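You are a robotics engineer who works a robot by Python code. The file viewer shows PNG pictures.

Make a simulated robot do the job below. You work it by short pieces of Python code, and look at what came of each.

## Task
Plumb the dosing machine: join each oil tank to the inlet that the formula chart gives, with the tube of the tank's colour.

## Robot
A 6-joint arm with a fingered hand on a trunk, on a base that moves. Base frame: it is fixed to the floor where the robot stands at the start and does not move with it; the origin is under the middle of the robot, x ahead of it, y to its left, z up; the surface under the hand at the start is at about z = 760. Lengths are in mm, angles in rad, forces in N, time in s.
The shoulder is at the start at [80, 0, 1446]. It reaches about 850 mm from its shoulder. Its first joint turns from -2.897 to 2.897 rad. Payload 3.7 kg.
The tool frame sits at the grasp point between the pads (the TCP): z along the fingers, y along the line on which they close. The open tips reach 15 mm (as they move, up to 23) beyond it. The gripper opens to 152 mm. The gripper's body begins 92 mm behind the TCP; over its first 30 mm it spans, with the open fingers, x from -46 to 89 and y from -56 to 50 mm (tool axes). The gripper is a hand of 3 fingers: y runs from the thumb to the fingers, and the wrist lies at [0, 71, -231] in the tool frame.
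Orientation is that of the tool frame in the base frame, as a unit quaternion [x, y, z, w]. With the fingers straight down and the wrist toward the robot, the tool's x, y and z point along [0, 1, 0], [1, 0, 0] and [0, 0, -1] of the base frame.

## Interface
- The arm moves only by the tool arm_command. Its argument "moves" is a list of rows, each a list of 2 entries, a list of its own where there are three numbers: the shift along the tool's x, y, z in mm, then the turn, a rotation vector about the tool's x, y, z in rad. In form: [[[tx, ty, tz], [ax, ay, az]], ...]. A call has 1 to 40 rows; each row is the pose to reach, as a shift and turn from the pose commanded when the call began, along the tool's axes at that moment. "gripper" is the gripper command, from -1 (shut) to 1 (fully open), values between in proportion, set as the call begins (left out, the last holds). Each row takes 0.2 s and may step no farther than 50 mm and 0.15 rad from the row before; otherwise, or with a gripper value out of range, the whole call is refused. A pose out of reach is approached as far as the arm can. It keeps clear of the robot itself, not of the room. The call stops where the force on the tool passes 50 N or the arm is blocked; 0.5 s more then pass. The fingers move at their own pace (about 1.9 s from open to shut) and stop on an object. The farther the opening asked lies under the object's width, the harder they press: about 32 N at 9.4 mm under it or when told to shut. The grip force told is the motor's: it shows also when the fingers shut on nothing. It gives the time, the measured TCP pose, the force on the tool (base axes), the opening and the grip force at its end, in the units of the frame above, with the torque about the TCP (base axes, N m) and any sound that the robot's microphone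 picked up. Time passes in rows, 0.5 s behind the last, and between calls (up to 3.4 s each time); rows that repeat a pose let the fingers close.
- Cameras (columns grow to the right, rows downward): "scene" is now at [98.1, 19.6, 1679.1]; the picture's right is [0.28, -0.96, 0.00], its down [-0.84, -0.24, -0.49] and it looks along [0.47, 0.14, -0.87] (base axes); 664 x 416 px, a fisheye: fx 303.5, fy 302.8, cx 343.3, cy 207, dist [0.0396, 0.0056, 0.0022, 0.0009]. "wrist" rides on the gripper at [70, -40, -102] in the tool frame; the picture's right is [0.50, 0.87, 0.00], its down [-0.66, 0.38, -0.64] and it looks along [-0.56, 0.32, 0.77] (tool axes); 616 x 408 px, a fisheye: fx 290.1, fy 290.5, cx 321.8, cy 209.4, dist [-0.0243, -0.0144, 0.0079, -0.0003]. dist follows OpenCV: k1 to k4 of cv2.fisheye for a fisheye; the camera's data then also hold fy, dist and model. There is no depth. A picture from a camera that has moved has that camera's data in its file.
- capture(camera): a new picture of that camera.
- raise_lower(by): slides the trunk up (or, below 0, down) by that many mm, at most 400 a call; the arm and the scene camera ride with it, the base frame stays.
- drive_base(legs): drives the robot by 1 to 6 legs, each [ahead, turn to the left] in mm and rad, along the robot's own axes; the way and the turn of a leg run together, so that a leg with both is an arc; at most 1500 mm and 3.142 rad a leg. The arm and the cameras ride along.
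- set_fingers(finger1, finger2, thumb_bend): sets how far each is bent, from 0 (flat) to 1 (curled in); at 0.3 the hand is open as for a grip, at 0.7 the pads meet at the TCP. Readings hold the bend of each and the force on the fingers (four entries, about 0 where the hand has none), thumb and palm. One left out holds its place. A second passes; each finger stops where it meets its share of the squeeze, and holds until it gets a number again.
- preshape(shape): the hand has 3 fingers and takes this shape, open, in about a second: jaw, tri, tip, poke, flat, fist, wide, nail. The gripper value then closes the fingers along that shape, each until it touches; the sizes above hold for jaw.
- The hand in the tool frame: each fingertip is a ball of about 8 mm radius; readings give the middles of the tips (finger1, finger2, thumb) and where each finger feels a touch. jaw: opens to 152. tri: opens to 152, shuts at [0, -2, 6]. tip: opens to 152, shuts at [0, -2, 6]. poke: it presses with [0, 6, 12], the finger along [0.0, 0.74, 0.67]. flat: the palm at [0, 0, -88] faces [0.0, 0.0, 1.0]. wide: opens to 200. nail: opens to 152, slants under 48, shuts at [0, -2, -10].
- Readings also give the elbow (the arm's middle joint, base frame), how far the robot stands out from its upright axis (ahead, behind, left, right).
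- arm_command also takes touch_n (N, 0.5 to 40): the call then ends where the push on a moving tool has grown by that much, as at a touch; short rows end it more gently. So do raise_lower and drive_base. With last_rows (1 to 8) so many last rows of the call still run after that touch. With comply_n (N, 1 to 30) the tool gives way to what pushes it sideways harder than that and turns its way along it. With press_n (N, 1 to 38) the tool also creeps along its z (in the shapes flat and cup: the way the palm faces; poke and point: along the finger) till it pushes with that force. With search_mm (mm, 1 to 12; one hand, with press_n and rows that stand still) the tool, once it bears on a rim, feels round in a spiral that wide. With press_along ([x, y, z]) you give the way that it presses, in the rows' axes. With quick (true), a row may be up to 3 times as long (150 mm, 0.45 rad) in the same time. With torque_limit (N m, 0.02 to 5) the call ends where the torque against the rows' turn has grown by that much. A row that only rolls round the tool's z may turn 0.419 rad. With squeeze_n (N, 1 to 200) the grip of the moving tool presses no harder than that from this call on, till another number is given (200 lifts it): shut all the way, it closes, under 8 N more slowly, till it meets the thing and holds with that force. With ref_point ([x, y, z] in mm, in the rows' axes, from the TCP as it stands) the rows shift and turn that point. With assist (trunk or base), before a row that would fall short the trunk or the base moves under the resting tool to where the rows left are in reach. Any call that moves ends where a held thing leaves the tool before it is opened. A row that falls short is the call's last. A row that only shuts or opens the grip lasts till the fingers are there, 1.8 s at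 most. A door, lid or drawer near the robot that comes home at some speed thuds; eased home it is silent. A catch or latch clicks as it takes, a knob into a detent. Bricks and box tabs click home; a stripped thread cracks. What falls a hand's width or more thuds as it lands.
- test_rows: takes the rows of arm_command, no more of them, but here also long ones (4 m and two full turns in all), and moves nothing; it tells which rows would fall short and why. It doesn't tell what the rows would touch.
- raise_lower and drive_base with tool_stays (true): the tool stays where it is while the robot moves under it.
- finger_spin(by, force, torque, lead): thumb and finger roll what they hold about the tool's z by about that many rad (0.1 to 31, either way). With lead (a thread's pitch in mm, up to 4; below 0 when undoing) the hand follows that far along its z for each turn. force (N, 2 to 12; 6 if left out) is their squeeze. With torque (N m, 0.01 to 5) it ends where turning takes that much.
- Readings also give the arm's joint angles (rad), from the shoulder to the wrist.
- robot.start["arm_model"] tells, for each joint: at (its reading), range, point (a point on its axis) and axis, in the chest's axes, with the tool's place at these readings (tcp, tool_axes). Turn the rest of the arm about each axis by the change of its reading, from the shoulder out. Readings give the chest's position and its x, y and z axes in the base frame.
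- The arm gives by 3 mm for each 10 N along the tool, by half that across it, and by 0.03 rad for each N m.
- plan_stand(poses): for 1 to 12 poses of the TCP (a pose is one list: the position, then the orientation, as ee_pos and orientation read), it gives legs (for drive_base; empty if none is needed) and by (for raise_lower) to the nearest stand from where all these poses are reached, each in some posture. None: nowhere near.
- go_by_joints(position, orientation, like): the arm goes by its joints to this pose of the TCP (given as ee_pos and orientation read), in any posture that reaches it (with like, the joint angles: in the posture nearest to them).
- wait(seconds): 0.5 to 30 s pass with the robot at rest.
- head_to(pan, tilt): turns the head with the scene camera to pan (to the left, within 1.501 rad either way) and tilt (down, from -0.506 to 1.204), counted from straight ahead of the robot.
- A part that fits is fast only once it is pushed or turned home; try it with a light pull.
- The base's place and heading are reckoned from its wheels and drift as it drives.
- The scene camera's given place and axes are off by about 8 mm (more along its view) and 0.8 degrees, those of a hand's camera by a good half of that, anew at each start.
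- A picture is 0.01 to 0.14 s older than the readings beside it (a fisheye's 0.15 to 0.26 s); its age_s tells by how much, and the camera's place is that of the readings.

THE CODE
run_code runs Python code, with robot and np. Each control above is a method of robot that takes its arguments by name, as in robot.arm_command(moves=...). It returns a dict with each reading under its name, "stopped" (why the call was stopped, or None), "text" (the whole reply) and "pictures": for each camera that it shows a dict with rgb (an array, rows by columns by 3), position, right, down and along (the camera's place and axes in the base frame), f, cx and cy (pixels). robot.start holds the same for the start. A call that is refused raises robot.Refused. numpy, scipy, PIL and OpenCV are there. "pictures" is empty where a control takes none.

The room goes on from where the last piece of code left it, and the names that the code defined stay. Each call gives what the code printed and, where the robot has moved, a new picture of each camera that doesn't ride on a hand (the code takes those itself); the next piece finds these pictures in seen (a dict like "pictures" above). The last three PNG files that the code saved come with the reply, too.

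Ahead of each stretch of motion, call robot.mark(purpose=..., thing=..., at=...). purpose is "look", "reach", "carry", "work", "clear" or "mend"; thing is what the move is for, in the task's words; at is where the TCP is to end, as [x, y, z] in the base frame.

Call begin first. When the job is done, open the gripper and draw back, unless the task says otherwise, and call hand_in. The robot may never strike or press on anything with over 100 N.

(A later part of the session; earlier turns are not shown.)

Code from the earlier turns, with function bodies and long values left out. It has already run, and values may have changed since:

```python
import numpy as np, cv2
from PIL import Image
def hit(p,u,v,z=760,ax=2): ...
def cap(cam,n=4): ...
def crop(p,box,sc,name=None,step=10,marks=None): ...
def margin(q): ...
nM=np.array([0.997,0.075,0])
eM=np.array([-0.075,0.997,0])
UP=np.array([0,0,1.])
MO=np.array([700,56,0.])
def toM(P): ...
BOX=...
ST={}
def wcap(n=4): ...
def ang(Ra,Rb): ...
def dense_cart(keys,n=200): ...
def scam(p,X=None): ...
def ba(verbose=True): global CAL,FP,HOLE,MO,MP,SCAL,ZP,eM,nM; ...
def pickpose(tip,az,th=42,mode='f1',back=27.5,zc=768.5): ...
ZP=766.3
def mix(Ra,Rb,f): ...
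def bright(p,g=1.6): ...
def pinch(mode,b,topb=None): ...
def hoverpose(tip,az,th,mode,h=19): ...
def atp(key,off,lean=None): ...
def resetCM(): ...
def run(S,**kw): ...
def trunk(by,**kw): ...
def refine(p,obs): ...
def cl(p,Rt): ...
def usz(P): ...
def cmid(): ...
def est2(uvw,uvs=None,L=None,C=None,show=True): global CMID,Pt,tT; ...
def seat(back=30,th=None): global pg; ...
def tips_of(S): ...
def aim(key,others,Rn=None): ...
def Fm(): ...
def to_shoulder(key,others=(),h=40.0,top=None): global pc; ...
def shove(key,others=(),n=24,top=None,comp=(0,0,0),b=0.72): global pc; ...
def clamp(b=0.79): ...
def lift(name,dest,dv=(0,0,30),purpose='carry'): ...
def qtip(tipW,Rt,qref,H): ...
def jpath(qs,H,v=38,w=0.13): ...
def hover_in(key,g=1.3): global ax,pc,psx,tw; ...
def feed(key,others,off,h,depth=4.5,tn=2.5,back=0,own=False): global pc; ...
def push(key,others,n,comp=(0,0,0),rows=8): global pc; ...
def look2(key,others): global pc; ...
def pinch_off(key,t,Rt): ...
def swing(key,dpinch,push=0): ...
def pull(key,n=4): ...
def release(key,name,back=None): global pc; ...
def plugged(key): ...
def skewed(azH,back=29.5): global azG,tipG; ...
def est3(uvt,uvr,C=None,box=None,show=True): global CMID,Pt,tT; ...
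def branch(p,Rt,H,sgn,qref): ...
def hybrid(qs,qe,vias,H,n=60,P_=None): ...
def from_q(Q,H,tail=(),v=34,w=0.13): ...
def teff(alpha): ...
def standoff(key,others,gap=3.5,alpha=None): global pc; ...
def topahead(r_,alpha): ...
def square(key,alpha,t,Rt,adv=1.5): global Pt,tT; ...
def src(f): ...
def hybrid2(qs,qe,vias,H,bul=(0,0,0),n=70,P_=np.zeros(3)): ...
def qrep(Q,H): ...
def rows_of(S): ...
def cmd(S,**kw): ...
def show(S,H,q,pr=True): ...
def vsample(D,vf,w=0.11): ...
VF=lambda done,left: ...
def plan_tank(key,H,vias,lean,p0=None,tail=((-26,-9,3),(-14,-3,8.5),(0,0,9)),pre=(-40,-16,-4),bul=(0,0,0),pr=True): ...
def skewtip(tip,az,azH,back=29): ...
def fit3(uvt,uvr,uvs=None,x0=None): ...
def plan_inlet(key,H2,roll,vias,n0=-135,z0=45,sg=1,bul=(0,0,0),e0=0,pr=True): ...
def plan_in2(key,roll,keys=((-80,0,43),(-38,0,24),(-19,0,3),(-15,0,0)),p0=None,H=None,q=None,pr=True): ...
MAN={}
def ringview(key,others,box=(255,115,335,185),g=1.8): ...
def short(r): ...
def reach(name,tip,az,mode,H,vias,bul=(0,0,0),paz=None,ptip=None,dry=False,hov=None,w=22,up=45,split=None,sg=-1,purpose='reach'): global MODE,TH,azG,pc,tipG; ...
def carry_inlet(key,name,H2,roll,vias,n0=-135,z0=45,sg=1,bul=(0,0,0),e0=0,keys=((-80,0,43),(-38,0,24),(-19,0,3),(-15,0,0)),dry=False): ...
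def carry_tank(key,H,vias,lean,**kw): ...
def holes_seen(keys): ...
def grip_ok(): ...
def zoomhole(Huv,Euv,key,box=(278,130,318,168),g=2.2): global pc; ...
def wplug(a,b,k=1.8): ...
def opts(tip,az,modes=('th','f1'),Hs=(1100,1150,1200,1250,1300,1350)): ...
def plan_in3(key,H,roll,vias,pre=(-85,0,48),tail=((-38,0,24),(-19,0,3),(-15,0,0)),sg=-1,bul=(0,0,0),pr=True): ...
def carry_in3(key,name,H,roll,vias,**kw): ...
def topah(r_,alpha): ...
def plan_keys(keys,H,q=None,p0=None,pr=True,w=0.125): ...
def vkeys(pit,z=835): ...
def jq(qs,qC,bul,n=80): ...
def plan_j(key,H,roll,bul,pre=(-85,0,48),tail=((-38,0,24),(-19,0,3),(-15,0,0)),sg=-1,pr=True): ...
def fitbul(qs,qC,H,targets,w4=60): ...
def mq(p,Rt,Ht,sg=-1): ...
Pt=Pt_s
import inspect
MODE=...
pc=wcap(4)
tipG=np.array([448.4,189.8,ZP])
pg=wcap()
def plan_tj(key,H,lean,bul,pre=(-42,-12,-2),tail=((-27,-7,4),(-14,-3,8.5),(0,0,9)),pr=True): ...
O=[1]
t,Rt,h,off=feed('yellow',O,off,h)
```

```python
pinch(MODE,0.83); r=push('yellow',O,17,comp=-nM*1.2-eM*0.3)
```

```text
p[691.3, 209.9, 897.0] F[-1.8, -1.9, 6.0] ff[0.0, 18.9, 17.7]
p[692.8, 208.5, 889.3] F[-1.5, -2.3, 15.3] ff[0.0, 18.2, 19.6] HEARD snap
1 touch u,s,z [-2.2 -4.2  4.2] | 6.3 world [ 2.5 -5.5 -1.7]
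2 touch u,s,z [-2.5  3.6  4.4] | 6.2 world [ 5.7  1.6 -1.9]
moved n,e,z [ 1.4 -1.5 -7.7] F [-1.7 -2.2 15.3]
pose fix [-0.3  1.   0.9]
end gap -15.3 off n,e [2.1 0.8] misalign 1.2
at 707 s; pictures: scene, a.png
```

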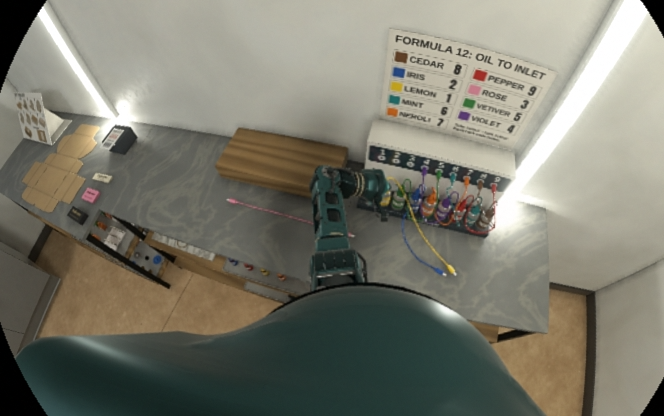

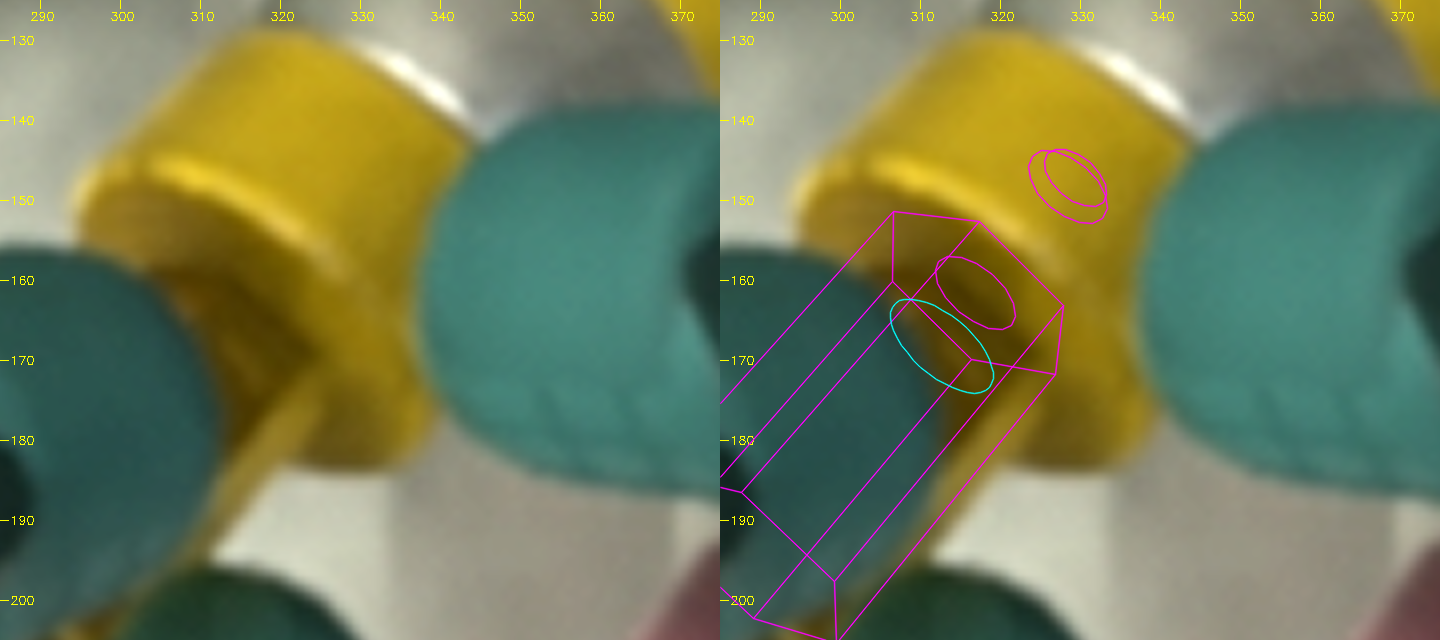

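```python
if pull('yellow'):
    release('yellow','yellow tube at the yellow tank',back=-nM*55+eM*12+UP*50)
    print(ST['p'],ST['q'])
```

```text
p[693.3, 206.3, 892.6] F[-2.2, -1.7, -4.5] ff[0.0, 18.4, 18.9]
pull moved 3.3 F along 4.5
p[694.0, 210.0, 896.1] F[0.8, 0.2, 0.5] ff[0.0, 0.0, 0.0]
rows 5 margin 0.36 clear 20.3 dq 0.13 q end [-0.484  0.29   0.     1.457 -1.184 -1.651 -1.121]
p[639.2, 215.5, 945.9] F[0.2, 0.1, -0.1] ff[0.1, 0.0, 0.0]
[639.2 215.5 945.9] [-0.478  0.286  0.     1.459 -1.183 -1.644 -1.121]
at 711 s; pictures: scene, a.png
```

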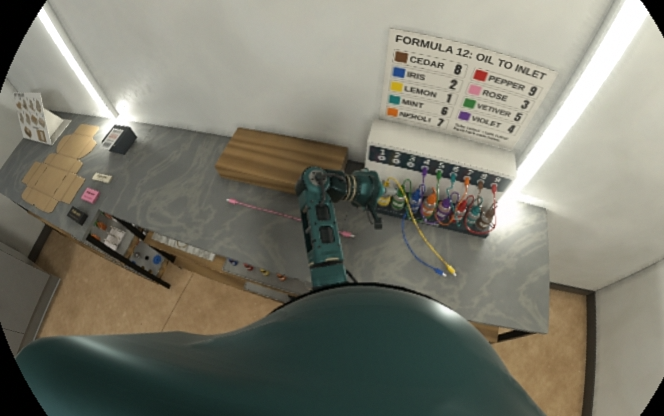

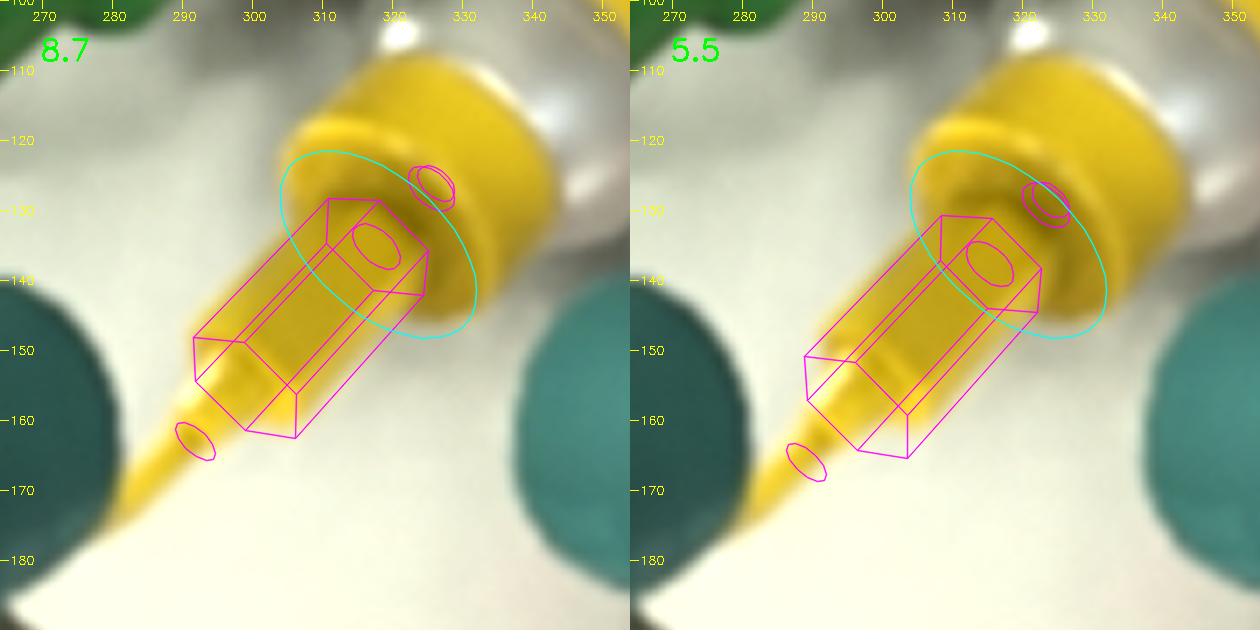

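```python
psx=cap('scene',8)
Image.fromarray(crop(psx,(370,160,500,290),8,None,10)).save('a.png')
Image.fromarray(crop(psx,(215,180,375,250),7,None,10)).save('b.png')
```

```text
at 711 s; pictures: a.png, b.png
```

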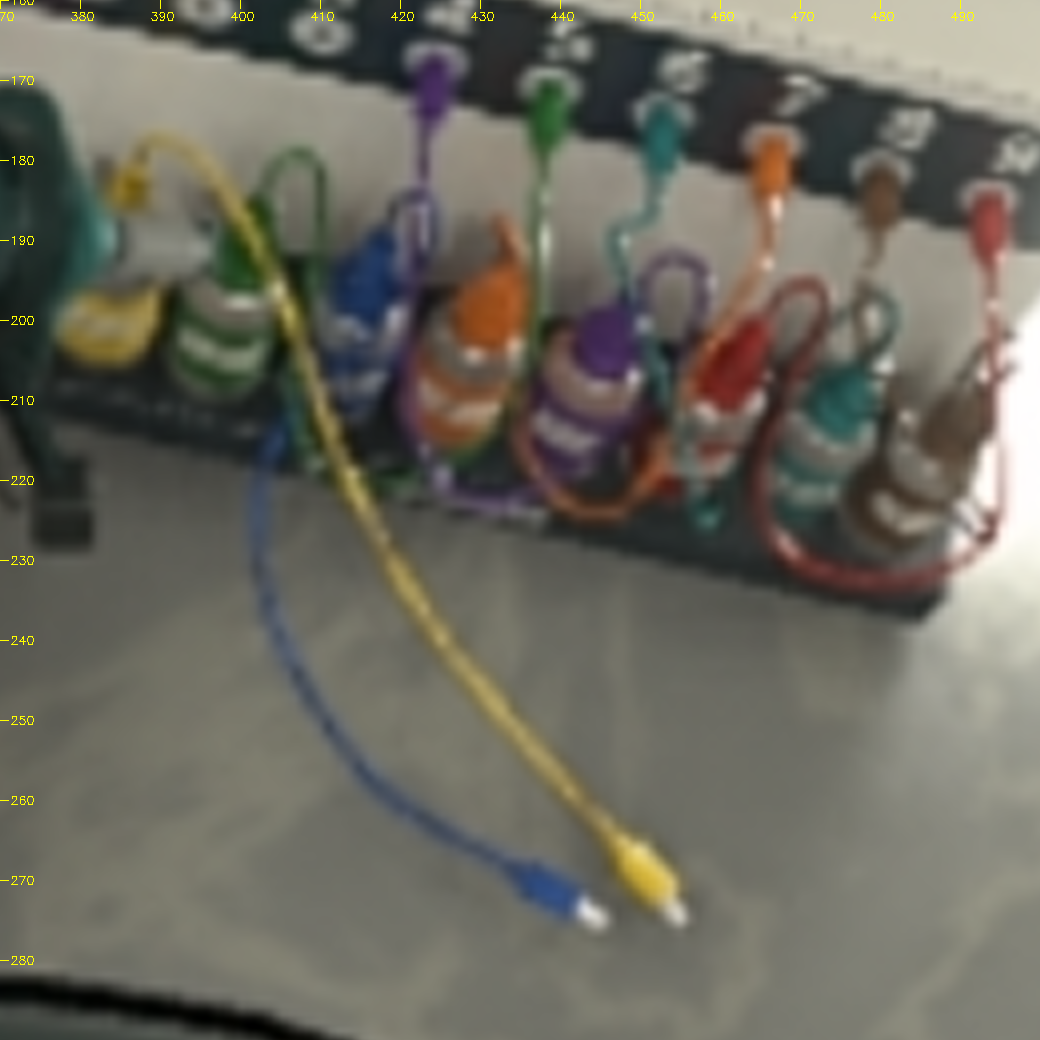

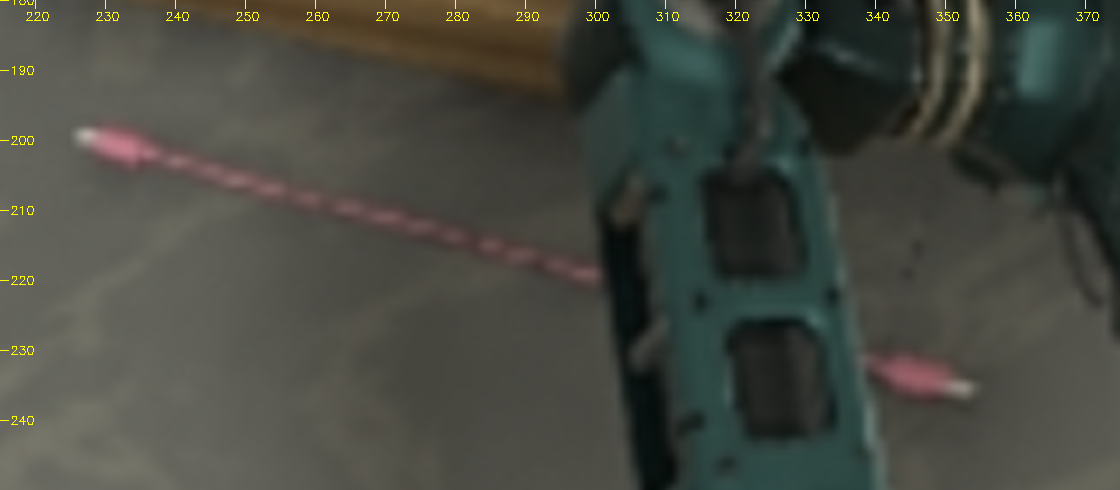

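```python
c=scam(psx)
def tipaz(uvt,uvb):
    a=hit(c,*uvt,ZP); b=hit(c,*uvb,ZP); return a,np.degrees(np.arctan2(*(a-b)[1::-1]))
for nm,uvt,uvb in (('pinkL',(227,199.3),(237,201.9)),('pinkR',(352.3,235.6),(339,231.7)),('blueR',(444.3,274.4),(433.5,268.8)),('yellowR',(454.6,274.3),(446.5,264))):
    a,z=tipaz(uvt,uvb); print(nm,a.round(1),round(z,1))
tipP,azP=tipaz((227,199.3),(237,201.9)); azP=93
opts(tipP,azP,Hs=(1050,1100,1150,1200,1250,1300))
print(BOX['wood'])
```

```text
pinkL [541.3 716.4 766.5] 95.0
pinkR [565.3 260.2 766.5] -87.8
blueR [536.2 -50.1 766.5] -100.6
yellowR [546.8 -82.3 766.5] -127.4
th 93 {'table': (7.5, 0), 'wood': (29.1, 39), 'plate': (170.3, 43)} [(1050, 1.07, 1.17, 29), (1100, 0.98, 1.01, 29), (1150, 0.73, 0.77, 29)] [-0.627  0.713  0.     0.766  1.746 -0.945  1.393]
f1 93 {'table': (7.5, 10), 'wood': (34.2, 7), 'wall': (184.0, 43)} [(1050, 0.2, 0.49, 34)] [-0.648  1.179  0.     0.489  0.792 -1.807 -0.019]
([-34, 304, 760], [200, 740, 830])
at 711 s; pictures: none, as the robot has not moved
```

```python
ph,Rh=hoverpose(tipP,93.5,55,'th'); pk=pickpose(tipP,93.5,55,'th',30,769.8)[0]; print(ph,pk,cl(ph,Rh),cl(pk,Rh))
for Ht in (1120,1135,1150): print(mq(ph,Rh,Ht),mq(pk,Rh,Ht))
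reach('pink tube, left plug',tipP,93.5,'th',1135,[(575,330,1000),(545,520,1055)],dry=True)
```

```text
[556.807 675.524 800.72 ] [543.061 686.85  781.72 ] {'wood': (20.8, 2), 'table': (26.5, 0), 'tanks': (158.1, 43)} {'table': (7.5, 0), 'wood': (28.8, 39), 'plate': (169.2, 43)}
(1120, 0.93, 0.96, 21) (1120, 0.88, 0.91, 7)
(1135, 0.86, 0.9, 21) (1135, 0.8, 0.84, 7)
(1150, 0.79, 0.82, 21) (1150, 0.71, 0.75, 7)
turn,margin,clear (np.float64(4.79), np.float64(0.36), np.float64(62.0)) pick {'table': (7.5, 0), 'wood': (28.8, 39), 'plate': (169.2, 43)} drop 273
0 [635. 218. 947.] [-0.479  0.257  0.     1.516 -1.154 -1.637 -1.093] 0.37 69
1 [629. 227. 952.] [-0.48   0.203  0.     1.621 -1.09  -1.622 -1.034] 0.39 81
2 [622. 236. 957.] [-0.481  0.152  0.     1.714 -1.022 -1.606 -0.969] 0.4 89
3 [615. 246. 962.] [-0.481  0.106  0.     1.795 -0.95  -1.589 -0.9  ] 0.42 96
4 [609. 257. 968.] [-0.481  0.065  0.     1.864 -0.873 -1.571 -0.828] 0.44 103
5 [602. 268. 973.] [-0.48   0.029  0.     1.922 -0.794 -1.552 -0.753] 0.46 112
6 [595. 280. 979.] [-0.48  -0.003  0.     1.971 -0.712 -1.533 -0.676] 0.47 121
7 [589. 292. 984.] [-0.48  -0.029  0.     2.009 -0.629 -1.513 -0.597] 0.49 131
8 [584. 304. 990.] [-0.48  -0.049  0.     2.038 -0.545 -1.493 -0.517] 0.51 142
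9 [579. 317. 995.] [-0.481 -0.064  0.     2.059 -0.46  -1.473 -0.437] 0.51 152
10 [ 575.  330. 1000.] [-0.483 -0.073  0.     2.071 -0.375 -1.453 -0.357] 0.49 160
11 [ 572.  343. 1005.] [-0.486 -0.078  0.     2.078 -0.29  -1.433 -0.276] 0.49 169
12 [ 568.  357. 1010.] [-0.491 -0.079  0.     2.081 -0.205 -1.413 -0.196] 0.48 178
13 [ 565.  370. 1014.] [-0.497 -0.078  0.     2.08  -0.121 -1.393 -0.116] 0.49 182
14 [ 562.  384. 1019.] [-0.505 -0.073  0.     2.077 -0.037 -1.373 -0.037] 0.49 187
15 [ 559.  398. 1024.] [-0.514 -0.065  0.     2.07   0.047 -1.353  0.042] 0.5 192
16 [ 556.  412. 1028.] [-0.523 -0.054  0.     2.06   0.129 -1.333  0.121] 0.51 198
17 [ 554.  426. 1032.] [-0.533 -0.04   0.     2.047  0.212 -1.314  0.198] 0.52 203
18 [ 551.  440. 1037.] [-0.542 -0.024  0.     2.031  0.293 -1.295  0.276] 0.53 209
19 [ 550.  454. 1040.] [-0.552 -0.005  0.     2.013  0.374 -1.275  0.352] 0.55 215
20 [ 548.  467. 1044.] [-0.56   0.017  0.     1.991  0.455 -1.256  0.428] 0.57 222
21 [ 547.  481. 1047.] [-0.568  0.041  0.     1.967  0.534 -1.237  0.503] 0.6 223
22 [ 546.  495. 1050.] [-0.574  0.067  0.     1.939  0.613 -1.219  0.578] 0.63 223
23 [ 545.  508. 1053.] [-0.579  0.095  0.     1.907  0.69  -1.2    0.651] 0.66 223
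24 [ 545.  521. 1055.] [-0.583  0.125  0.     1.872  0.767 -1.182  0.724] 0.69 223
25 [ 545.  534. 1057.] [-0.585  0.157  0.     1.833  0.843 -1.164  0.796] 0.73 224
26 [ 545.  547. 1059.] [-0.587  0.191  0.     1.79   0.918 -1.147  0.866] 0.78 224
27 [ 546.  560. 1061.] [-0.588  0.226  0.     1.743  0.991 -1.129  0.936] 0.82 225
28 [ 546.  572. 1063.] [-0.588  0.263  0.     1.692  1.063 -1.112  1.004] 0.87 227
29 [ 547.  585. 1065.] [-0.588  0.302  0.     1.636  1.134 -1.095  1.071] 0.91 228
30 [ 547.  597. 1067.] [-0.588  0.342  0.     1.574  1.203 -1.079  1.136] 0.93 230
31 [ 548.  609. 1068.] [-0.588  0.384  0.     1.507  1.27  -1.063  1.2  ] 0.94 232
32 [ 549.  620. 1069.] [-0.587  0.428  0.     1.434  1.335 -1.048  1.261] 0.96 235
33 [ 551.  631. 1070.] [-0.587  0.473  0.     1.355  1.398 -1.033  1.321] 0.97 237
34 [ 552.  642. 1071.] [-0.587  0.521  0.     1.268  1.459 -1.018  1.379] 0.99 239
35 [ 553.  652. 1072.] [-0.588  0.571  0.     1.174  1.517 -1.004  1.434] 1.0 226
36 [ 555.  662. 1073.] [-0.588  0.625  0.     1.071  1.572 -0.991  1.486] 1.02 211
37 [ 556.  671. 1073.] [-0.59   0.682  0.     0.958  1.625 -0.979  1.536] 0.92 196
38 [ 557.  676. 1074.] [-0.591  0.713  0.     0.897  1.65  -0.973  1.559] 0.86 189
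rows 39 margin 0.37 clear 68.5 dq 0.11 q end [-0.591  0.713  0.     0.897  1.65  -0.973  1.559]
at 711 s; pictures: none, as the robot has not moved
```

```python
reach('pink tube, left plug',tipP,93.5,'th',1135,[(575,330,1000),(545,520,1055)]); print(ST['p'],ST['q'],ST['ch'])
```

```text
turn,margin,clear (np.float64(4.79), np.float64(0.36), np.float64(62.0)) pick {'table': (7.5, 0), 'wood': (28.8, 39), 'plate': (169.2, 43)} drop 273
rows 39 margin 0.37 clear 68.5 dq 0.11 q end [-0.591  0.713  0.     0.897  1.65  -0.973  1.559]
p[555.1, 676.0, 1072.1] F[-0.1, 0.5, -0.3] ff[0.1, 0.0, 0.1]
p[554.7, 676.6, 802.0] F[0.6, 0.6, -0.6] ff[0.1, 0.0, 0.0]
plug [538.2 716.  766.5] az 96.1 moved [-3.1 -0.4]
[554.7 676.6 802. ] [-0.592  0.709  0.     0.899  1.649 -0.977  1.555] [  85.6  130.3 1137.5]
at 723 s; pictures: scene, a.png
```

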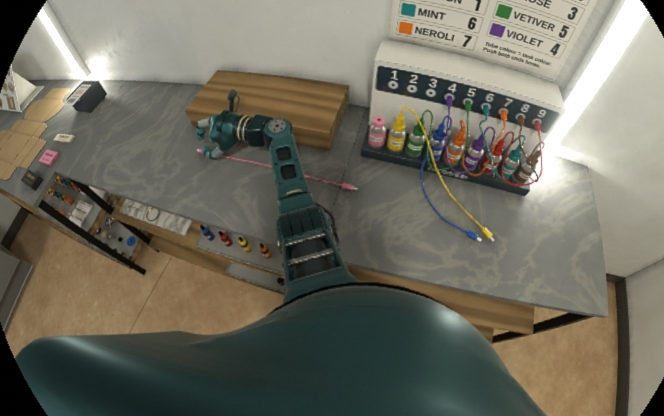

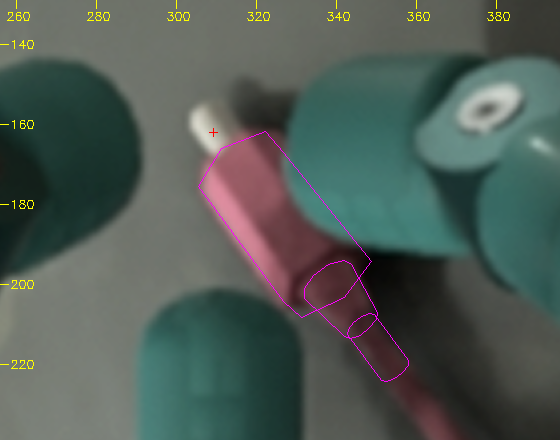

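```python
azG=95.3; print(cl(*pickpose(tipG,azG,55,'th',29.5,770)))
W=seat(back=29.5); print(ST['q'])
Image.fromarray(crop(bright(pg,1.4),(240,110,380,240),5)).save('a.png')
```

```text
{'table': (7.7, 0), 'wood': (29.0, 39), 'plate': (167.3, 43)}
p[540.6, 687.3, 781.4] F[-0.8, 0.7, -1.0] ff[0.0, 0.0, 0.1]
down err [-0.2 -0.7 -0.5]
no touch
tipsW [[556.6, 688.7, 770.1], [524.9, 684.9, 770.1]] dist 31.9
in plug frame [[28.8, -15.9, 3.7], [29.7, 16.1, 3.6]]
[-0.618  0.723  0.     0.794  1.717 -0.983  1.445]
at 726 s; pictures: scene, a.png
```

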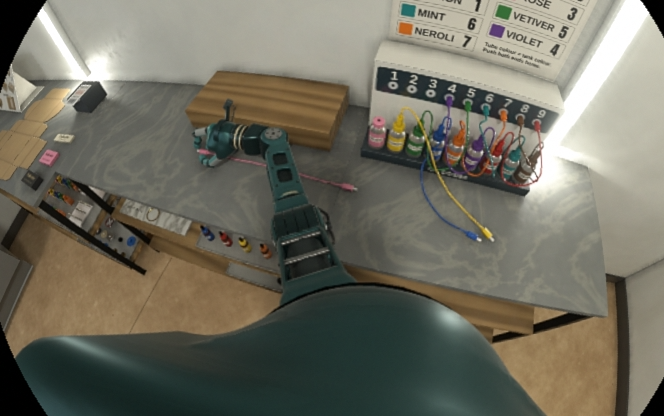

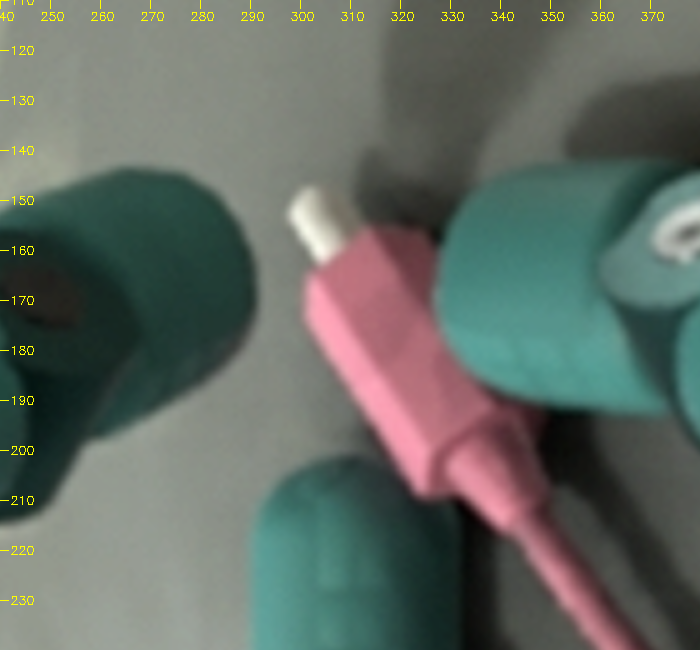

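```python
clamp(); print(grip_ok(),usz(cmid()))
```

```text
p[540.6, 687.3, 781.3] F[-0.1, 0.0, 0.1] ff[14.1, 14.0, 0.0]
0 touch u,s,z [-3.3 -5.2  5.6] | 8.3 world [-5.4  2.2 -5.9]
1 touch u,s,z [-3.   5.3  6.8] | 9.1 world [ 4.9  4.3 -6.4]
tipsW [[552.2, 687.7, 774.5], [529.5, 685.4, 774.1]] dist 22.8
[[11.2, 5.7, 3.7], [-11.6, 6.3, 3.7], [0.3, -23.7, 6.7]] [0.69, 0.69, 0.62]
True [-9.2 -0.1  9.9]
at 727 s; pictures: scene, a.png
```

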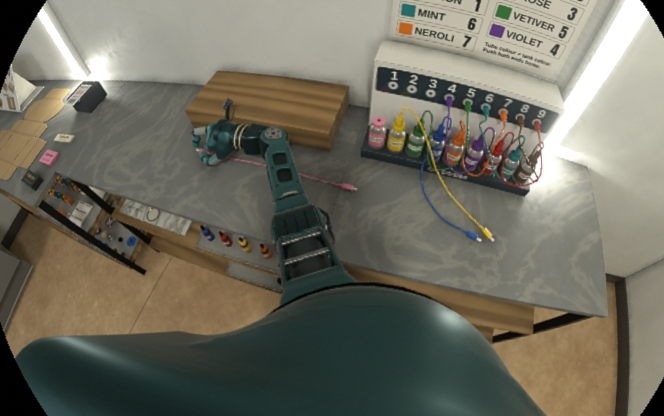

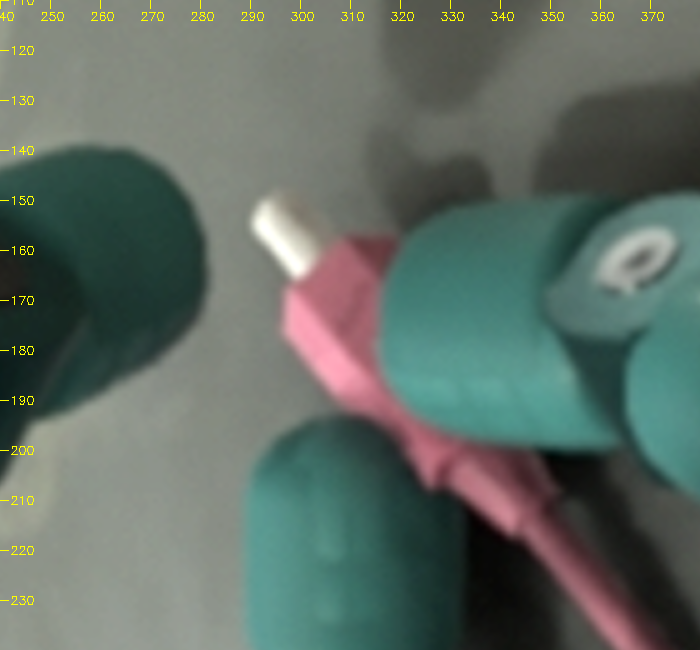

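```python
lift('pink tube to the pink tank',HOLE['pink']+[0,0,35],(-4,-6,30)); print(ST['q'],grip_ok())
Image.fromarray(crop(bright(pc,1.4),(265,130,375,240),7)).save('b.png')
```

```text
p[539.5, 680.1, 812.1] F[0.1, 0.4, 0.7] ff[13.9, 13.8, 0.0]
0 touch u,s,z [-3.5 -5.   6. ] | 8.6 world [-5.2  2.5 -6.3]
1 touch u,s,z [-2.1  5.6  6.1] | 8.5 world [ 5.2  4.3 -5.2]
[[11.2, 5.7, 3.7], [-11.6, 6.3, 3.7], [0.3, -23.7, 6.7]]
[-0.614  0.677  0.     1.     1.607 -0.972  1.639] True
at 728 s; pictures: scene, a.png, b.png
```

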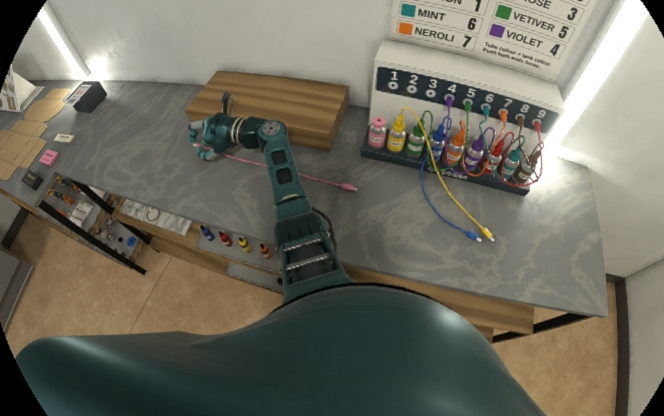

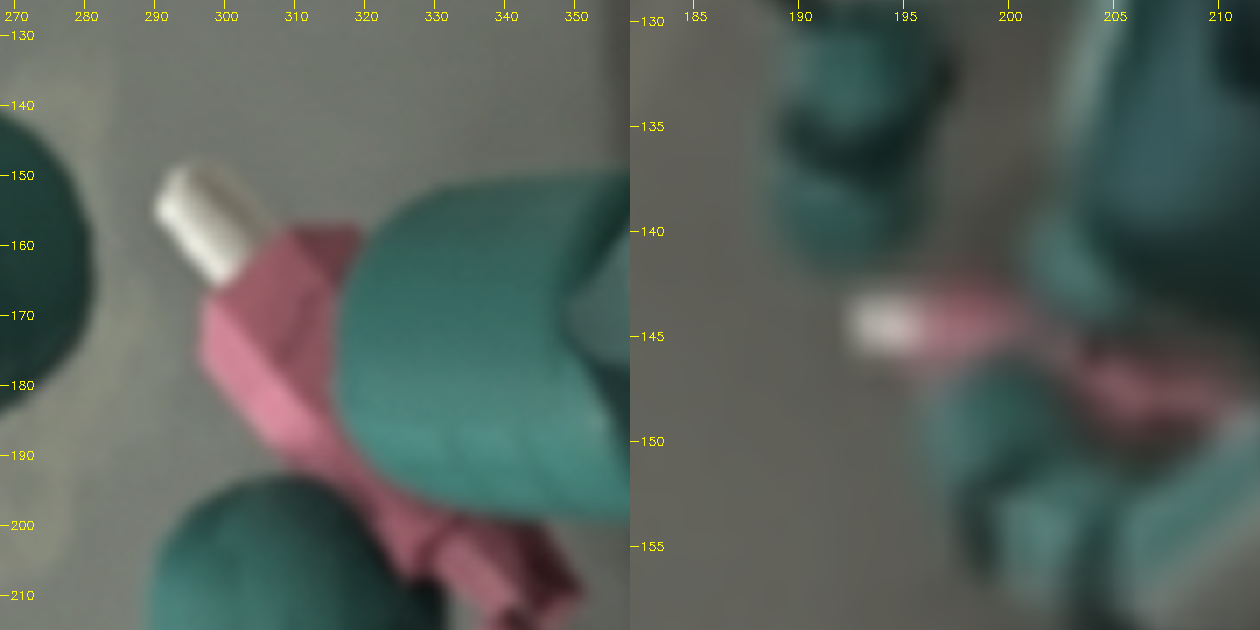

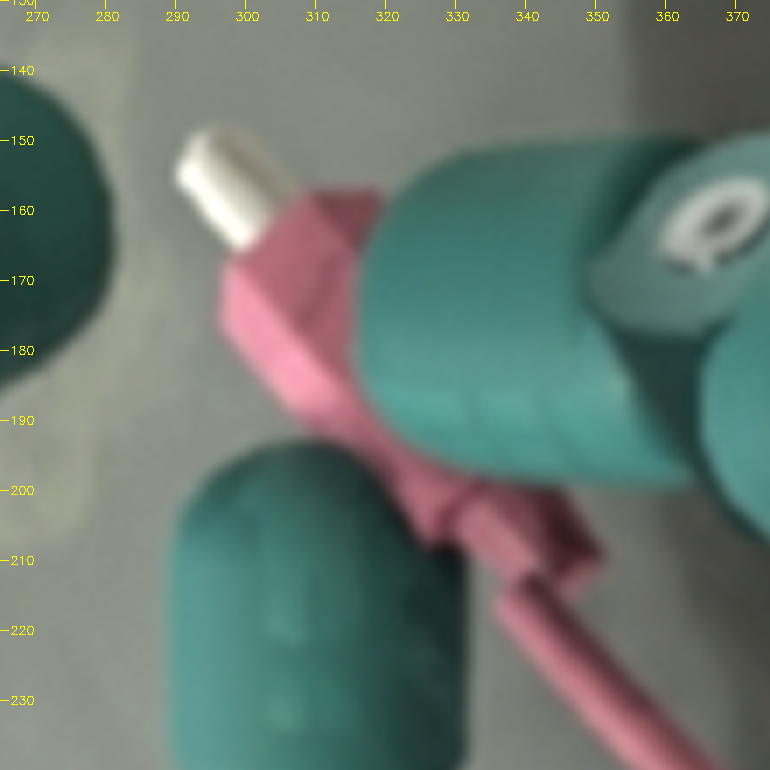

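```python
est2((297.3,155.2),(193.8,144.5),show=False)
est3((297.3,155.2),(346.5,212.5))
print(HOLE['pink'])
for H_ in (1410,1350,1300,1250):
  for lean in (140,150,165,180):
    p_,R_=atp('pink',(0,0,9),lean); q_=branch(p_,R_,H_,-1,None); p2,R2=atp('pink',(0,0,-9),lean); q2=branch(p2,R2,H_,-1,None)
    print(H_,lean,q_,None if q_ is None else round(margin(q_),2),None if q2 is None else round(margin(q2),2),cl(p2,R2))
```

```text
L plane 151.3 L tri 156.0 res [ 1.3  0.8 -0.2 -0.2] | tip [ 7.6 -1.4 30.8] C [-8.8  0.1  9.8] alpha 38.0 side -3.3 ahead 26.7
tip [ 7.9 -0.6 29.3] C [-8.8  0.1  9.8] alpha 41.1 side -1.9 ahead 25.7 L 152.8 res [-0.   0.  -0.1  0.1  0.2  0.2 -0.2]
[703.245 253.34  872.069]
1410 140 [-0.319  0.585  0.     1.057 -0.001 -1.604  1.056] 0.4 0.48 {'caps': (17.2, 10), 'tanks': (20.8, 10), 'p_yellow': (21.9, 5)}
1410 150 [-0.293  0.527  0.     1.16   0.007 -1.65   0.856] 0.36 0.43 {'p_yellow': (16.7, 5), 'caps': (17.2, 10), 'tanks': (21.0, 10)}
1410 165 [-0.241  0.467  0.     1.265  0.018 -1.698  0.544] 0.31 0.38 {'p_yellow': (9.4, 5), 'caps': (19.0, 10), 'tanks': (23.4, 10)}
1410 180 [-0.179  0.436  0.     1.316  0.028 -1.726  0.222] 0.28 0.35 {'p_yellow': (3.4, 6), 'caps': (21.1, 10), 'tanks': (24.8, 10)}
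1350 140 [-0.319  0.595  0.     1.266 -0.001 -1.823  1.055] 0.18 0.25 {'caps': (17.2, 10), 'tanks': (20.8, 10), 'p_yellow': (21.9, 5)}
1350 150 [-0.293  0.546  0.     1.356  0.007 -1.864  0.857] 0.14 0.2 {'p_yellow': (16.7, 5), 'caps': (17.2, 10), 'tanks': (21.0, 10)}
1350 165 [-0.241  0.492  0.     1.451  0.019 -1.909  0.548] 0.1 0.16 {'p_yellow': (9.4, 5), 'caps': (19.0, 10), 'tanks': (23.4, 10)}
1350 180 [-0.179  0.465  0.     1.497  0.03  -1.937  0.229] 0.07 0.13 {'p_yellow': (3.4, 6), 'caps': (21.1, 10), 'tanks': (24.8, 10)}
1300 140 [-0.319  0.634  0.     1.388 -0.001 -1.984  1.055] 0.02 0.08 {'caps': (17.2, 10), 'tanks': (20.8, 10), 'p_yellow': (21.9, 5)}
1300 150 [-0.293  0.589  0.     1.473  0.008 -2.025  0.859] -0.02 0.04 {'p_yellow': (16.7, 5), 'caps': (17.2, 10), 'tanks': (21.0, 10)}
1300 165 [-0.241  0.54   0.     1.564  0.021 -2.071  0.552] -0.06 -0.01 {'p_yellow': (9.4, 5), 'caps': (19.0, 10), 'tanks': (23.4, 10)}
1300 180 [-0.179  0.516  0.     1.609  0.032 -2.099  0.234] -0.09 -0.03 {'p_yellow': (3.4, 6), 'caps': (21.1, 10), 'tanks': (24.8, 10)}
1250 140 [-0.319  0.693  0.     1.475 -0.001 -2.131  1.055] -0.12 -0.07 {'caps': (17.2, 10), 'tanks': (20.8, 10), 'p_yellow': (21.9, 5)}
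1250 150 [-0.293  0.653  0.     1.558  0.008 -2.173  0.86 ] -0.17 -0.11 {'p_yellow': (16.7, 5), 'caps': (17.2, 10), 'tanks': (21.0, 10)}
1250 165 [-0.241  0.608  0.     1.647  0.023 -2.222  0.556] -0.21 -0.16 {'p_yellow': (9.4, 5), 'caps': (19.0, 10), 'tanks': (23.4, 10)}
1250 180 [-0.179  0.586  0.     1.691  0.036 -2.251  0.24 ] -0.24 -0.19 {'p_yellow': (3.4, 6), 'caps': (21.1, 10), 'tanks': (24.8, 10)}
at 728 s; pictures: a.png
```

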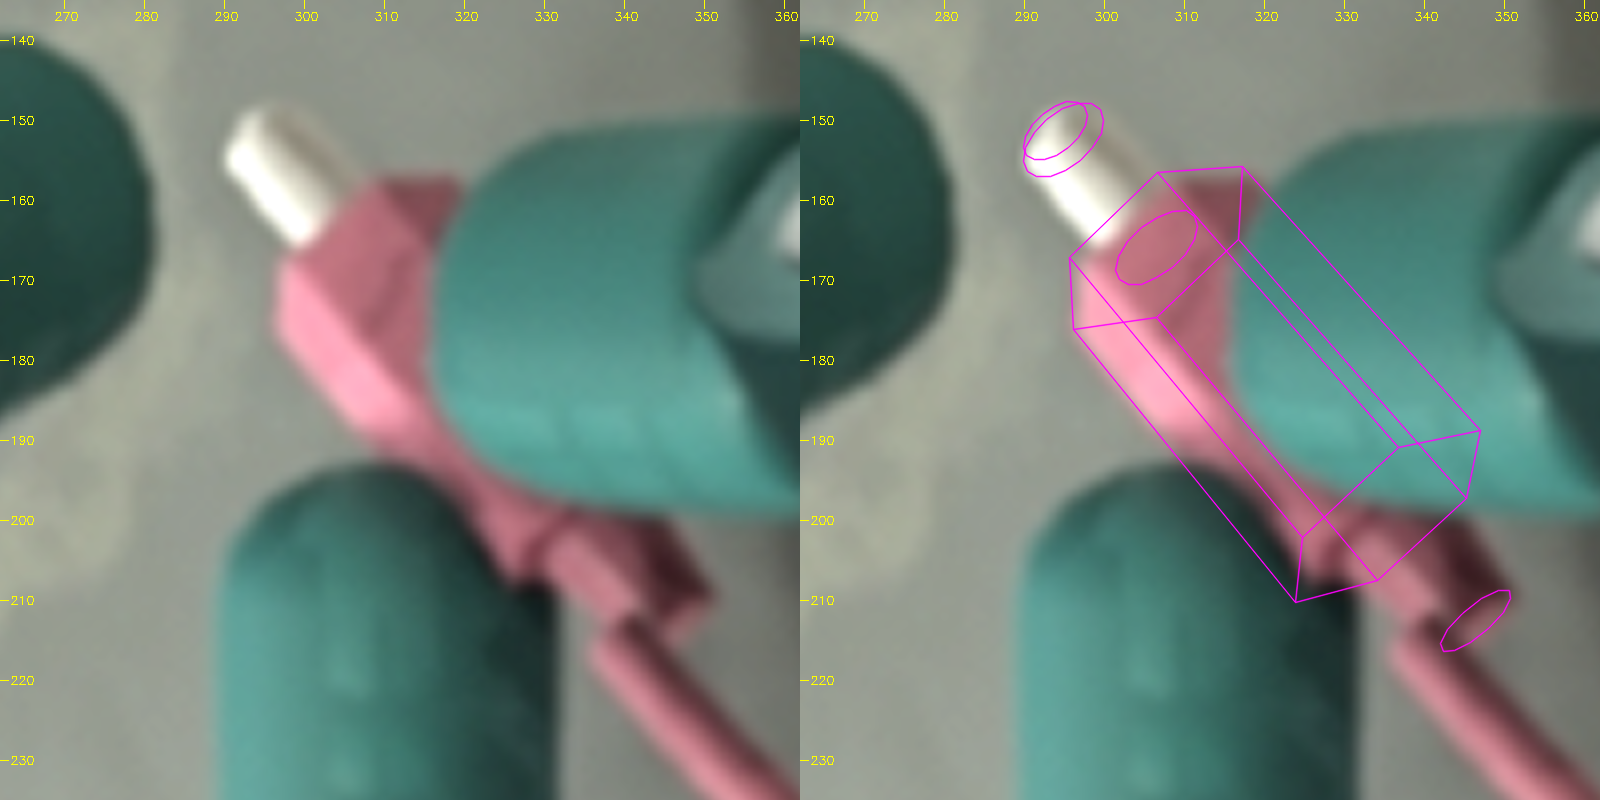

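```python
for y in (260,310,360):
    for az_ in (-75,-90,-105,-120):
        print(y,end=' '); opts(np.array([563,y,ZP]),az_,Hs=(1100,1200,1300))
```

```text
260 th -75 {'table': (7.5, 0), 'wood': (63.7, 7), 'plate': (90.0, 5)} [(1100, -0.12, 1.07, 64), (1200, -0.13, 0.33, 64)] [-0.78   0.825  0.     0.327 -1.399 -2.14  -1.129]
f1 -75 {'table': (7.5, 10), 'wood': (49.6, 39), 'plate': (90.0, 10)} [(1100, 0.2, 1.75, 50), (1200, 0.25, 1.52, 50), (1300, -0.01, 1.14, 50)] [-0.739  0.371  0.     1.136 -0.772 -1.276  3.011]
260 th -90 {'table': (7.5, 0), 'wood': (34.2, 43), 'plate': (73.2, 6)} [(1100, -0.33, 0.45, 34)] [-0.7    0.96   0.     0.448 -1.535 -2.341 -1.429]
f1 -90 {'table': (7.5, 10), 'wood': (34.0, 39), 'plate': (73.2, 11)} [(1100, 0.16, 1.5, 34), (1200, 0.03, 1.25, 34), (1300, 0.01, 0.76, 34)] [-0.697  0.589  0.     0.755 -0.816 -1.318 -2.994]
260 th -105 {'wood': (-20.5, 43), 'table': (7.5, 0), 'plate': (50.7, 7)} [] 
f1 -105 {'table': (7.5, 10), 'wood': (11.7, 36), 'plate': (50.7, 12)} [(1100, 0.03, 1.23, 12), (1200, -0.05, 0.92, 12)] [-0.637  0.707  0.     0.919 -0.793 -1.658 -3.056]
260 th -120 {'wood': (-23.9, 43), 'table': (7.5, 0), 'plate': (27.9, 7)} [] 
f1 -120 {'wood': (-13.2, 35), 'table': (7.5, 10), 'tanks': (24.9, 39)} [(1100, -0.06, 0.92, -13)] [-0.567  0.896  0.     0.917 -0.823 -1.924 -3.06 ]
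310 th -75 {'table': (7.5, 0), 'wood': (59.0, 7), 'plate': (114.8, 5)} [(1100, -0.21, 0.71, 59)] [-0.842  0.839  0.     0.706 -1.66  -2.218 -1.604]
f1 -75 {'table': (7.5, 10), 'wood': (46.5, 39), 'plate': (114.8, 10)} [(1100, 0.22, 1.57, 47), (1200, 0.15, 1.33, 47), (1300, -0.14, 0.88, 47)] [-0.816  0.522  0.     0.878 -0.804 -1.255 -3.137]
310 th -90 {'table': (7.5, 0), 'wood': (30.1, 43), 'plate': (101.1, 5)} [] 
f1 -90 {'table': (7.5, 10), 'wood': (31.9, 39), 'plate': (101.1, 10)} [(1100, 0.14, 1.29, 32), (1200, -0.11, 1.0, 32)] [-0.769  0.664  0.     1.002 -0.79  -1.594  3.107]
310 th -105 {'wood': (-22.2, 43), 'table': (7.5, 0), 'plate': (86.6, 5)} [] 
f1 -105 {'table': (7.5, 10), 'wood': (8.0, 36), 'plate': (86.6, 10)} [(1100, -0.12, 0.97, 8), (1200, 0.16, 0.47, 8)] [-0.707  0.926  0.     0.471 -0.782 -1.545 -2.844]
310 th -120 {'wood': (-23.9, 43), 'table': (7.5, 0), 'plate': (68.4, 7)} [] 
f1 -120 {'wood': (-13.2, 35), 'table': (7.5, 10), 'plate': (68.4, 12)} [(1100, 0.17, 0.48, -13)] [-0.636  1.099  0.     0.479 -0.765 -1.808 -2.834]
360 th -75 {'table': (7.5, 0), 'wood': (54.7, 7), 'plate': (143.6, 10)} [] 
f1 -75 {'table': (7.5, 10), 'wood': (43.6, 39), 'plate': (143.6, 0)} [(1100, 0.26, 1.35, 44), (1200, 0.02, 1.07, 44)] [-0.88   0.626  0.     1.075 -0.771 -1.513  2.977]
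360 th -90 {'table': (7.5, 0), 'wood': (26.1, 43), 'plate': (139.8, 5)} [] 
f1 -90 {'table': (7.5, 10), 'wood': (30.3, 39), 'plate': (139.8, 10)} [(1100, -0.0, 1.01, 30), (1200, 0.02, 0.58, 30)] [-0.831  0.873  0.     0.584 -0.795 -1.49  -2.983]
360 th -105 {'wood': (-23.4, 43), 'table': (7.5, 0), 'plate': (126.2, 5)} [] 
f1 -105 {'wood': (4.5, 36), 'table': (7.5, 10), 'plate': (126.2, 10)} [(1100, 0.07, 0.49, 4)] [-0.769  1.094  0.     0.489 -0.783 -1.721 -2.932]
360 th -120 {'wood': (-23.9, 43), 'table': (7.5, 0), 'wall': (99.2, 43)} [] 
f1 -120 {'wood': (-15.4, 24), 'table': (7.5, 10), 'plate': (111.8, 10)} []
at 728 s; pictures: none, as the robot has not moved
```

```python
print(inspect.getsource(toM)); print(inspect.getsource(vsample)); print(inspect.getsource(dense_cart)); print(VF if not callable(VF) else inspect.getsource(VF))
print('block corner',[np.round(MO+nM*-34+eM*e).tolist() for e in (304,450,600,740)] if 'MO' in globals() else None, toM(HOLE['pink']))
H1=ST['ch'][2]; R_a=ST['R'].copy(); lean=145; pC,RC=atp('pink',(-42,8,0),lean); print(pC+RC@Pt, np.degrees(ang(R_a,RC)))
for k in (0.4,0.55,0.7,0.85):
    Rm=mix(R_a,RC,k)
    for P in ([590,420,870],[605,360,870]):
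        p_=np.array(P)-Rm@Pt; print(k,P,[mq(p_,Rm,h) for h in (H1,1250,1380)],branch(p_,Rm,H1,-1,None))
```

```text
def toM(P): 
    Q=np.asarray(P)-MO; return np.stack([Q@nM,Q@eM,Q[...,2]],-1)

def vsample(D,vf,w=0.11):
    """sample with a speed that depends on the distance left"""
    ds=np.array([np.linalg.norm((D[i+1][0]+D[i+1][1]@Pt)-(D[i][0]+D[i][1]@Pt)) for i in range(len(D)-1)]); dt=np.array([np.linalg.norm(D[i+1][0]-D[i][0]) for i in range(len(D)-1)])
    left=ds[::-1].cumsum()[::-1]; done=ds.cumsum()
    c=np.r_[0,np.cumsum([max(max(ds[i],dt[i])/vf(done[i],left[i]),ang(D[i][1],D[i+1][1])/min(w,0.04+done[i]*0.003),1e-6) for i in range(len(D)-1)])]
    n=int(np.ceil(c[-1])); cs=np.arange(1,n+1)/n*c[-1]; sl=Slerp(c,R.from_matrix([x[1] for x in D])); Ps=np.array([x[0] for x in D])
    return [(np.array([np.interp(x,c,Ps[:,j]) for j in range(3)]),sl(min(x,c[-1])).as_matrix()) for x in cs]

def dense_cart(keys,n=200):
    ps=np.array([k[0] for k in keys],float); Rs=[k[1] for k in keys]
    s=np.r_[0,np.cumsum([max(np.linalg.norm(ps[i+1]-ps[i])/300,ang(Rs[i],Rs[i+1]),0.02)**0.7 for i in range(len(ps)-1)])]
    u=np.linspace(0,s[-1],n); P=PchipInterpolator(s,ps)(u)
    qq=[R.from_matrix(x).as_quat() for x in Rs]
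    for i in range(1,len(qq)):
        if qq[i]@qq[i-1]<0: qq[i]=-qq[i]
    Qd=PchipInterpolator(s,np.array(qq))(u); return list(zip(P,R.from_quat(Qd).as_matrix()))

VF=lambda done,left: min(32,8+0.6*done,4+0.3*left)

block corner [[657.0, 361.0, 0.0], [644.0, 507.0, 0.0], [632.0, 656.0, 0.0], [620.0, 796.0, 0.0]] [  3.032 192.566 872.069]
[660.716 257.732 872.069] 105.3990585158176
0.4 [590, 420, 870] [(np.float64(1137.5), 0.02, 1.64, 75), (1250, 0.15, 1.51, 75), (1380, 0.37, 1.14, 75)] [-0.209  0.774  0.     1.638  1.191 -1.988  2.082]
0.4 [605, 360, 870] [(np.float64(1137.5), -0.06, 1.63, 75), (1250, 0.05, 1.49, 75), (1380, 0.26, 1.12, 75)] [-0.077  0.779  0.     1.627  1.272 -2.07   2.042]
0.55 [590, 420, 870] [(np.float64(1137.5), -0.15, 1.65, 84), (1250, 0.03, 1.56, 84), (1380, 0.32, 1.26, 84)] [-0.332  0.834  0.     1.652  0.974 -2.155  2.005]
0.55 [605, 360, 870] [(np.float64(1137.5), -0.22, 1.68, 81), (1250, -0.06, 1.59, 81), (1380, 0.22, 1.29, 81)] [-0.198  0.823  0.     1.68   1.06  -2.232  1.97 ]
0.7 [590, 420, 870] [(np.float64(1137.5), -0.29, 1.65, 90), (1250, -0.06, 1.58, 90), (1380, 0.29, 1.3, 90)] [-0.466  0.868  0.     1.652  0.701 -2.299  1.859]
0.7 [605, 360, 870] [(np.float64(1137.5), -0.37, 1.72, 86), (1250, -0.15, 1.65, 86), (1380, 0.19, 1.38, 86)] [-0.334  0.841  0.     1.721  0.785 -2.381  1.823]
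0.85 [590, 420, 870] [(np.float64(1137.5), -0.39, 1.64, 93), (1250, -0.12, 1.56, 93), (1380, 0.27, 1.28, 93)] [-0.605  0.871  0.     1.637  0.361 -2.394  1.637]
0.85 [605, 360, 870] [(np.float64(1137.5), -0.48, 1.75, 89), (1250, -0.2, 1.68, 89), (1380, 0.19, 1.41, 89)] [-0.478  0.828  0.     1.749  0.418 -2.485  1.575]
at 728 s; pictures: none, as the robot has not moved
```

```python
def keyp(P,Rm): return (np.array(P,float)-Rm@Pt,Rm)
H2=1390; kM=0.3; PM=(592,455,866)
K1=[(ST['p'].copy(),R_a),keyp((548,645,826),mix(R_a,RC,.07)),keyp((574,550,852),mix(R_a,RC,.19)),keyp(PM,mix(R_a,RC,kM))]
S1=vsample(dense_cart(K1,120),lambda done,left:min(30,8+0.6*done,9+0.5*left)); print(show(S1,H1,ST['q']))
qm=branch(*K1[-1],H2,-1,None); print(qm,[mq(*K1[-1],h) for h in (H1,1200,1300,H2)])
K2=[K1[-1],keyp((603,370,872),mix(R_a,RC,.58)),keyp((625,295,873),mix(R_a,RC,.87)),(pC,RC)]+[atp('pink',o,lean) for o in((-26,4,4),(-14,1.5,8.5),(0,0,9))]
S2=vsample(dense_cart(K2,200),VF); print(show(S2,H2,qm))
```

```text
rows 11 margin 0.19 clear 32.4 dq 0.1 q end [-0.21   0.74   0.     1.563  1.26  -1.813  2.079]
[538. 698. 806.] 97 -5 | [541. 679. 814.] 98 -3 | [546. 652. 824.] 99 -1 | [553. 625. 832.] 100 2 | [561. 598. 840.] 102 6 | [569. 570. 848.] 103 9 | [576. 542. 853.] 104 12 | [582. 514. 858.] 105 15 | [587. 486. 863.] 106 18 | [590. 467. 865.] 107 20 | [592. 455. 866.] 107 22 | 
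True
[-0.21   0.59   0.     0.855  1.185 -1.503  1.272] [(np.float64(1137.5), 0.19, 1.56, 63), (1200, 0.25, 1.48, 63), (1300, 0.36, 1.25, 63), (1390, 0.5, 0.85, 63)]
rows 18 margin 0.16 clear 22.3 dq 0.1 q end [-0.307  0.554  0.     1.188  0.003 -1.704  0.957]
[593. 446. 867.] 108 24 | [594. 431. 868.] 109 29 | [596. 413. 870.] 110 35 | [599. 395. 871.] 112 40 | [602. 378. 872.] 113 46 | [605. 361. 872.] 114 52 | [608. 346. 872.] 115 57 | [612. 331. 872.] 116 63 | [616. 317. 872.] 118 69 | [622. 302. 873.] 119 75 | [630. 286. 873.] 120 80 | [642. 271. 873.] 121 86 | [659. 258. 872.] 122 90 | [673. 256. 875.] -180 90 | [684. 254. 879.] -180 90 | [692. 254. 881.] -180 90 | [698. 253. 881.] -180 90 | [703. 253. 881.] -180 90 | 
True
at 728 s; pictures: none, as the robot has not moved
```

```python
robot.mark(purpose='carry',thing='pink tube to the pink tank',at=S2[-1][0].round().tolist())
resetCM(); r=run(S1); print(np.linalg.norm(ST['p']-S1[-1][0]),grip_ok())
if not r['stopped'] and grip_ok():
    r=trunk(H2-ST['ch'][2],tool_stays=True); print(r['text'][:200],ST['ch'],ST['q'],grip_ok(),ang(ST['R'],S1[-1][1]))
```

```text
p[593.7, 434.6, 887.9] F[-0.2, -0.4, 0.2] ff[13.6, 14.0, 0.0]
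1.7833203359520782 True
p[594.0, 435.4, 887.7] F[0.3, 0.4, -0.9] ff[14.2, 14.1, 0.0]
clock: 735.5
ee_pos: [594.0, 435.4, 887.7]
orientation: [0.952, 0.181, 0.044, -0.244]
wrist_force: [0.3, 0.4, -0.9]
torque: [-0.05, 0.01, 0.02]
width: 16.9
gripper_force: 13.8
shape: fingers
bend: [0. [  87.7  128.4 1389.7] [-0.218  0.583  0.     0.871  1.183 -1.503  1.285] True 0.005876117202333223
at 736 s; pictures: scene
```

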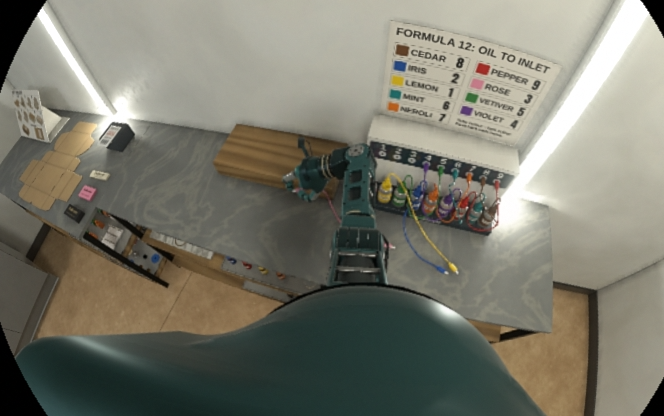

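```python
psx=cap('scene',8); c=scam(psx)
Image.fromarray(crop(psx,(270,140,470,290),6,None,10)).save('a.png')
pc=wcap(3); Image.fromarray(cv2.resize(bright(pc,1.3)['rgb'],None,fx=1.6,fy=1.6,interpolation=cv2.INTER_CUBIC)).save('b.png')
print(hit(c,393,248,ZP))
```

```text
[560.429 127.466 766.454]
at 736 s; pictures: a.png, b.png
```

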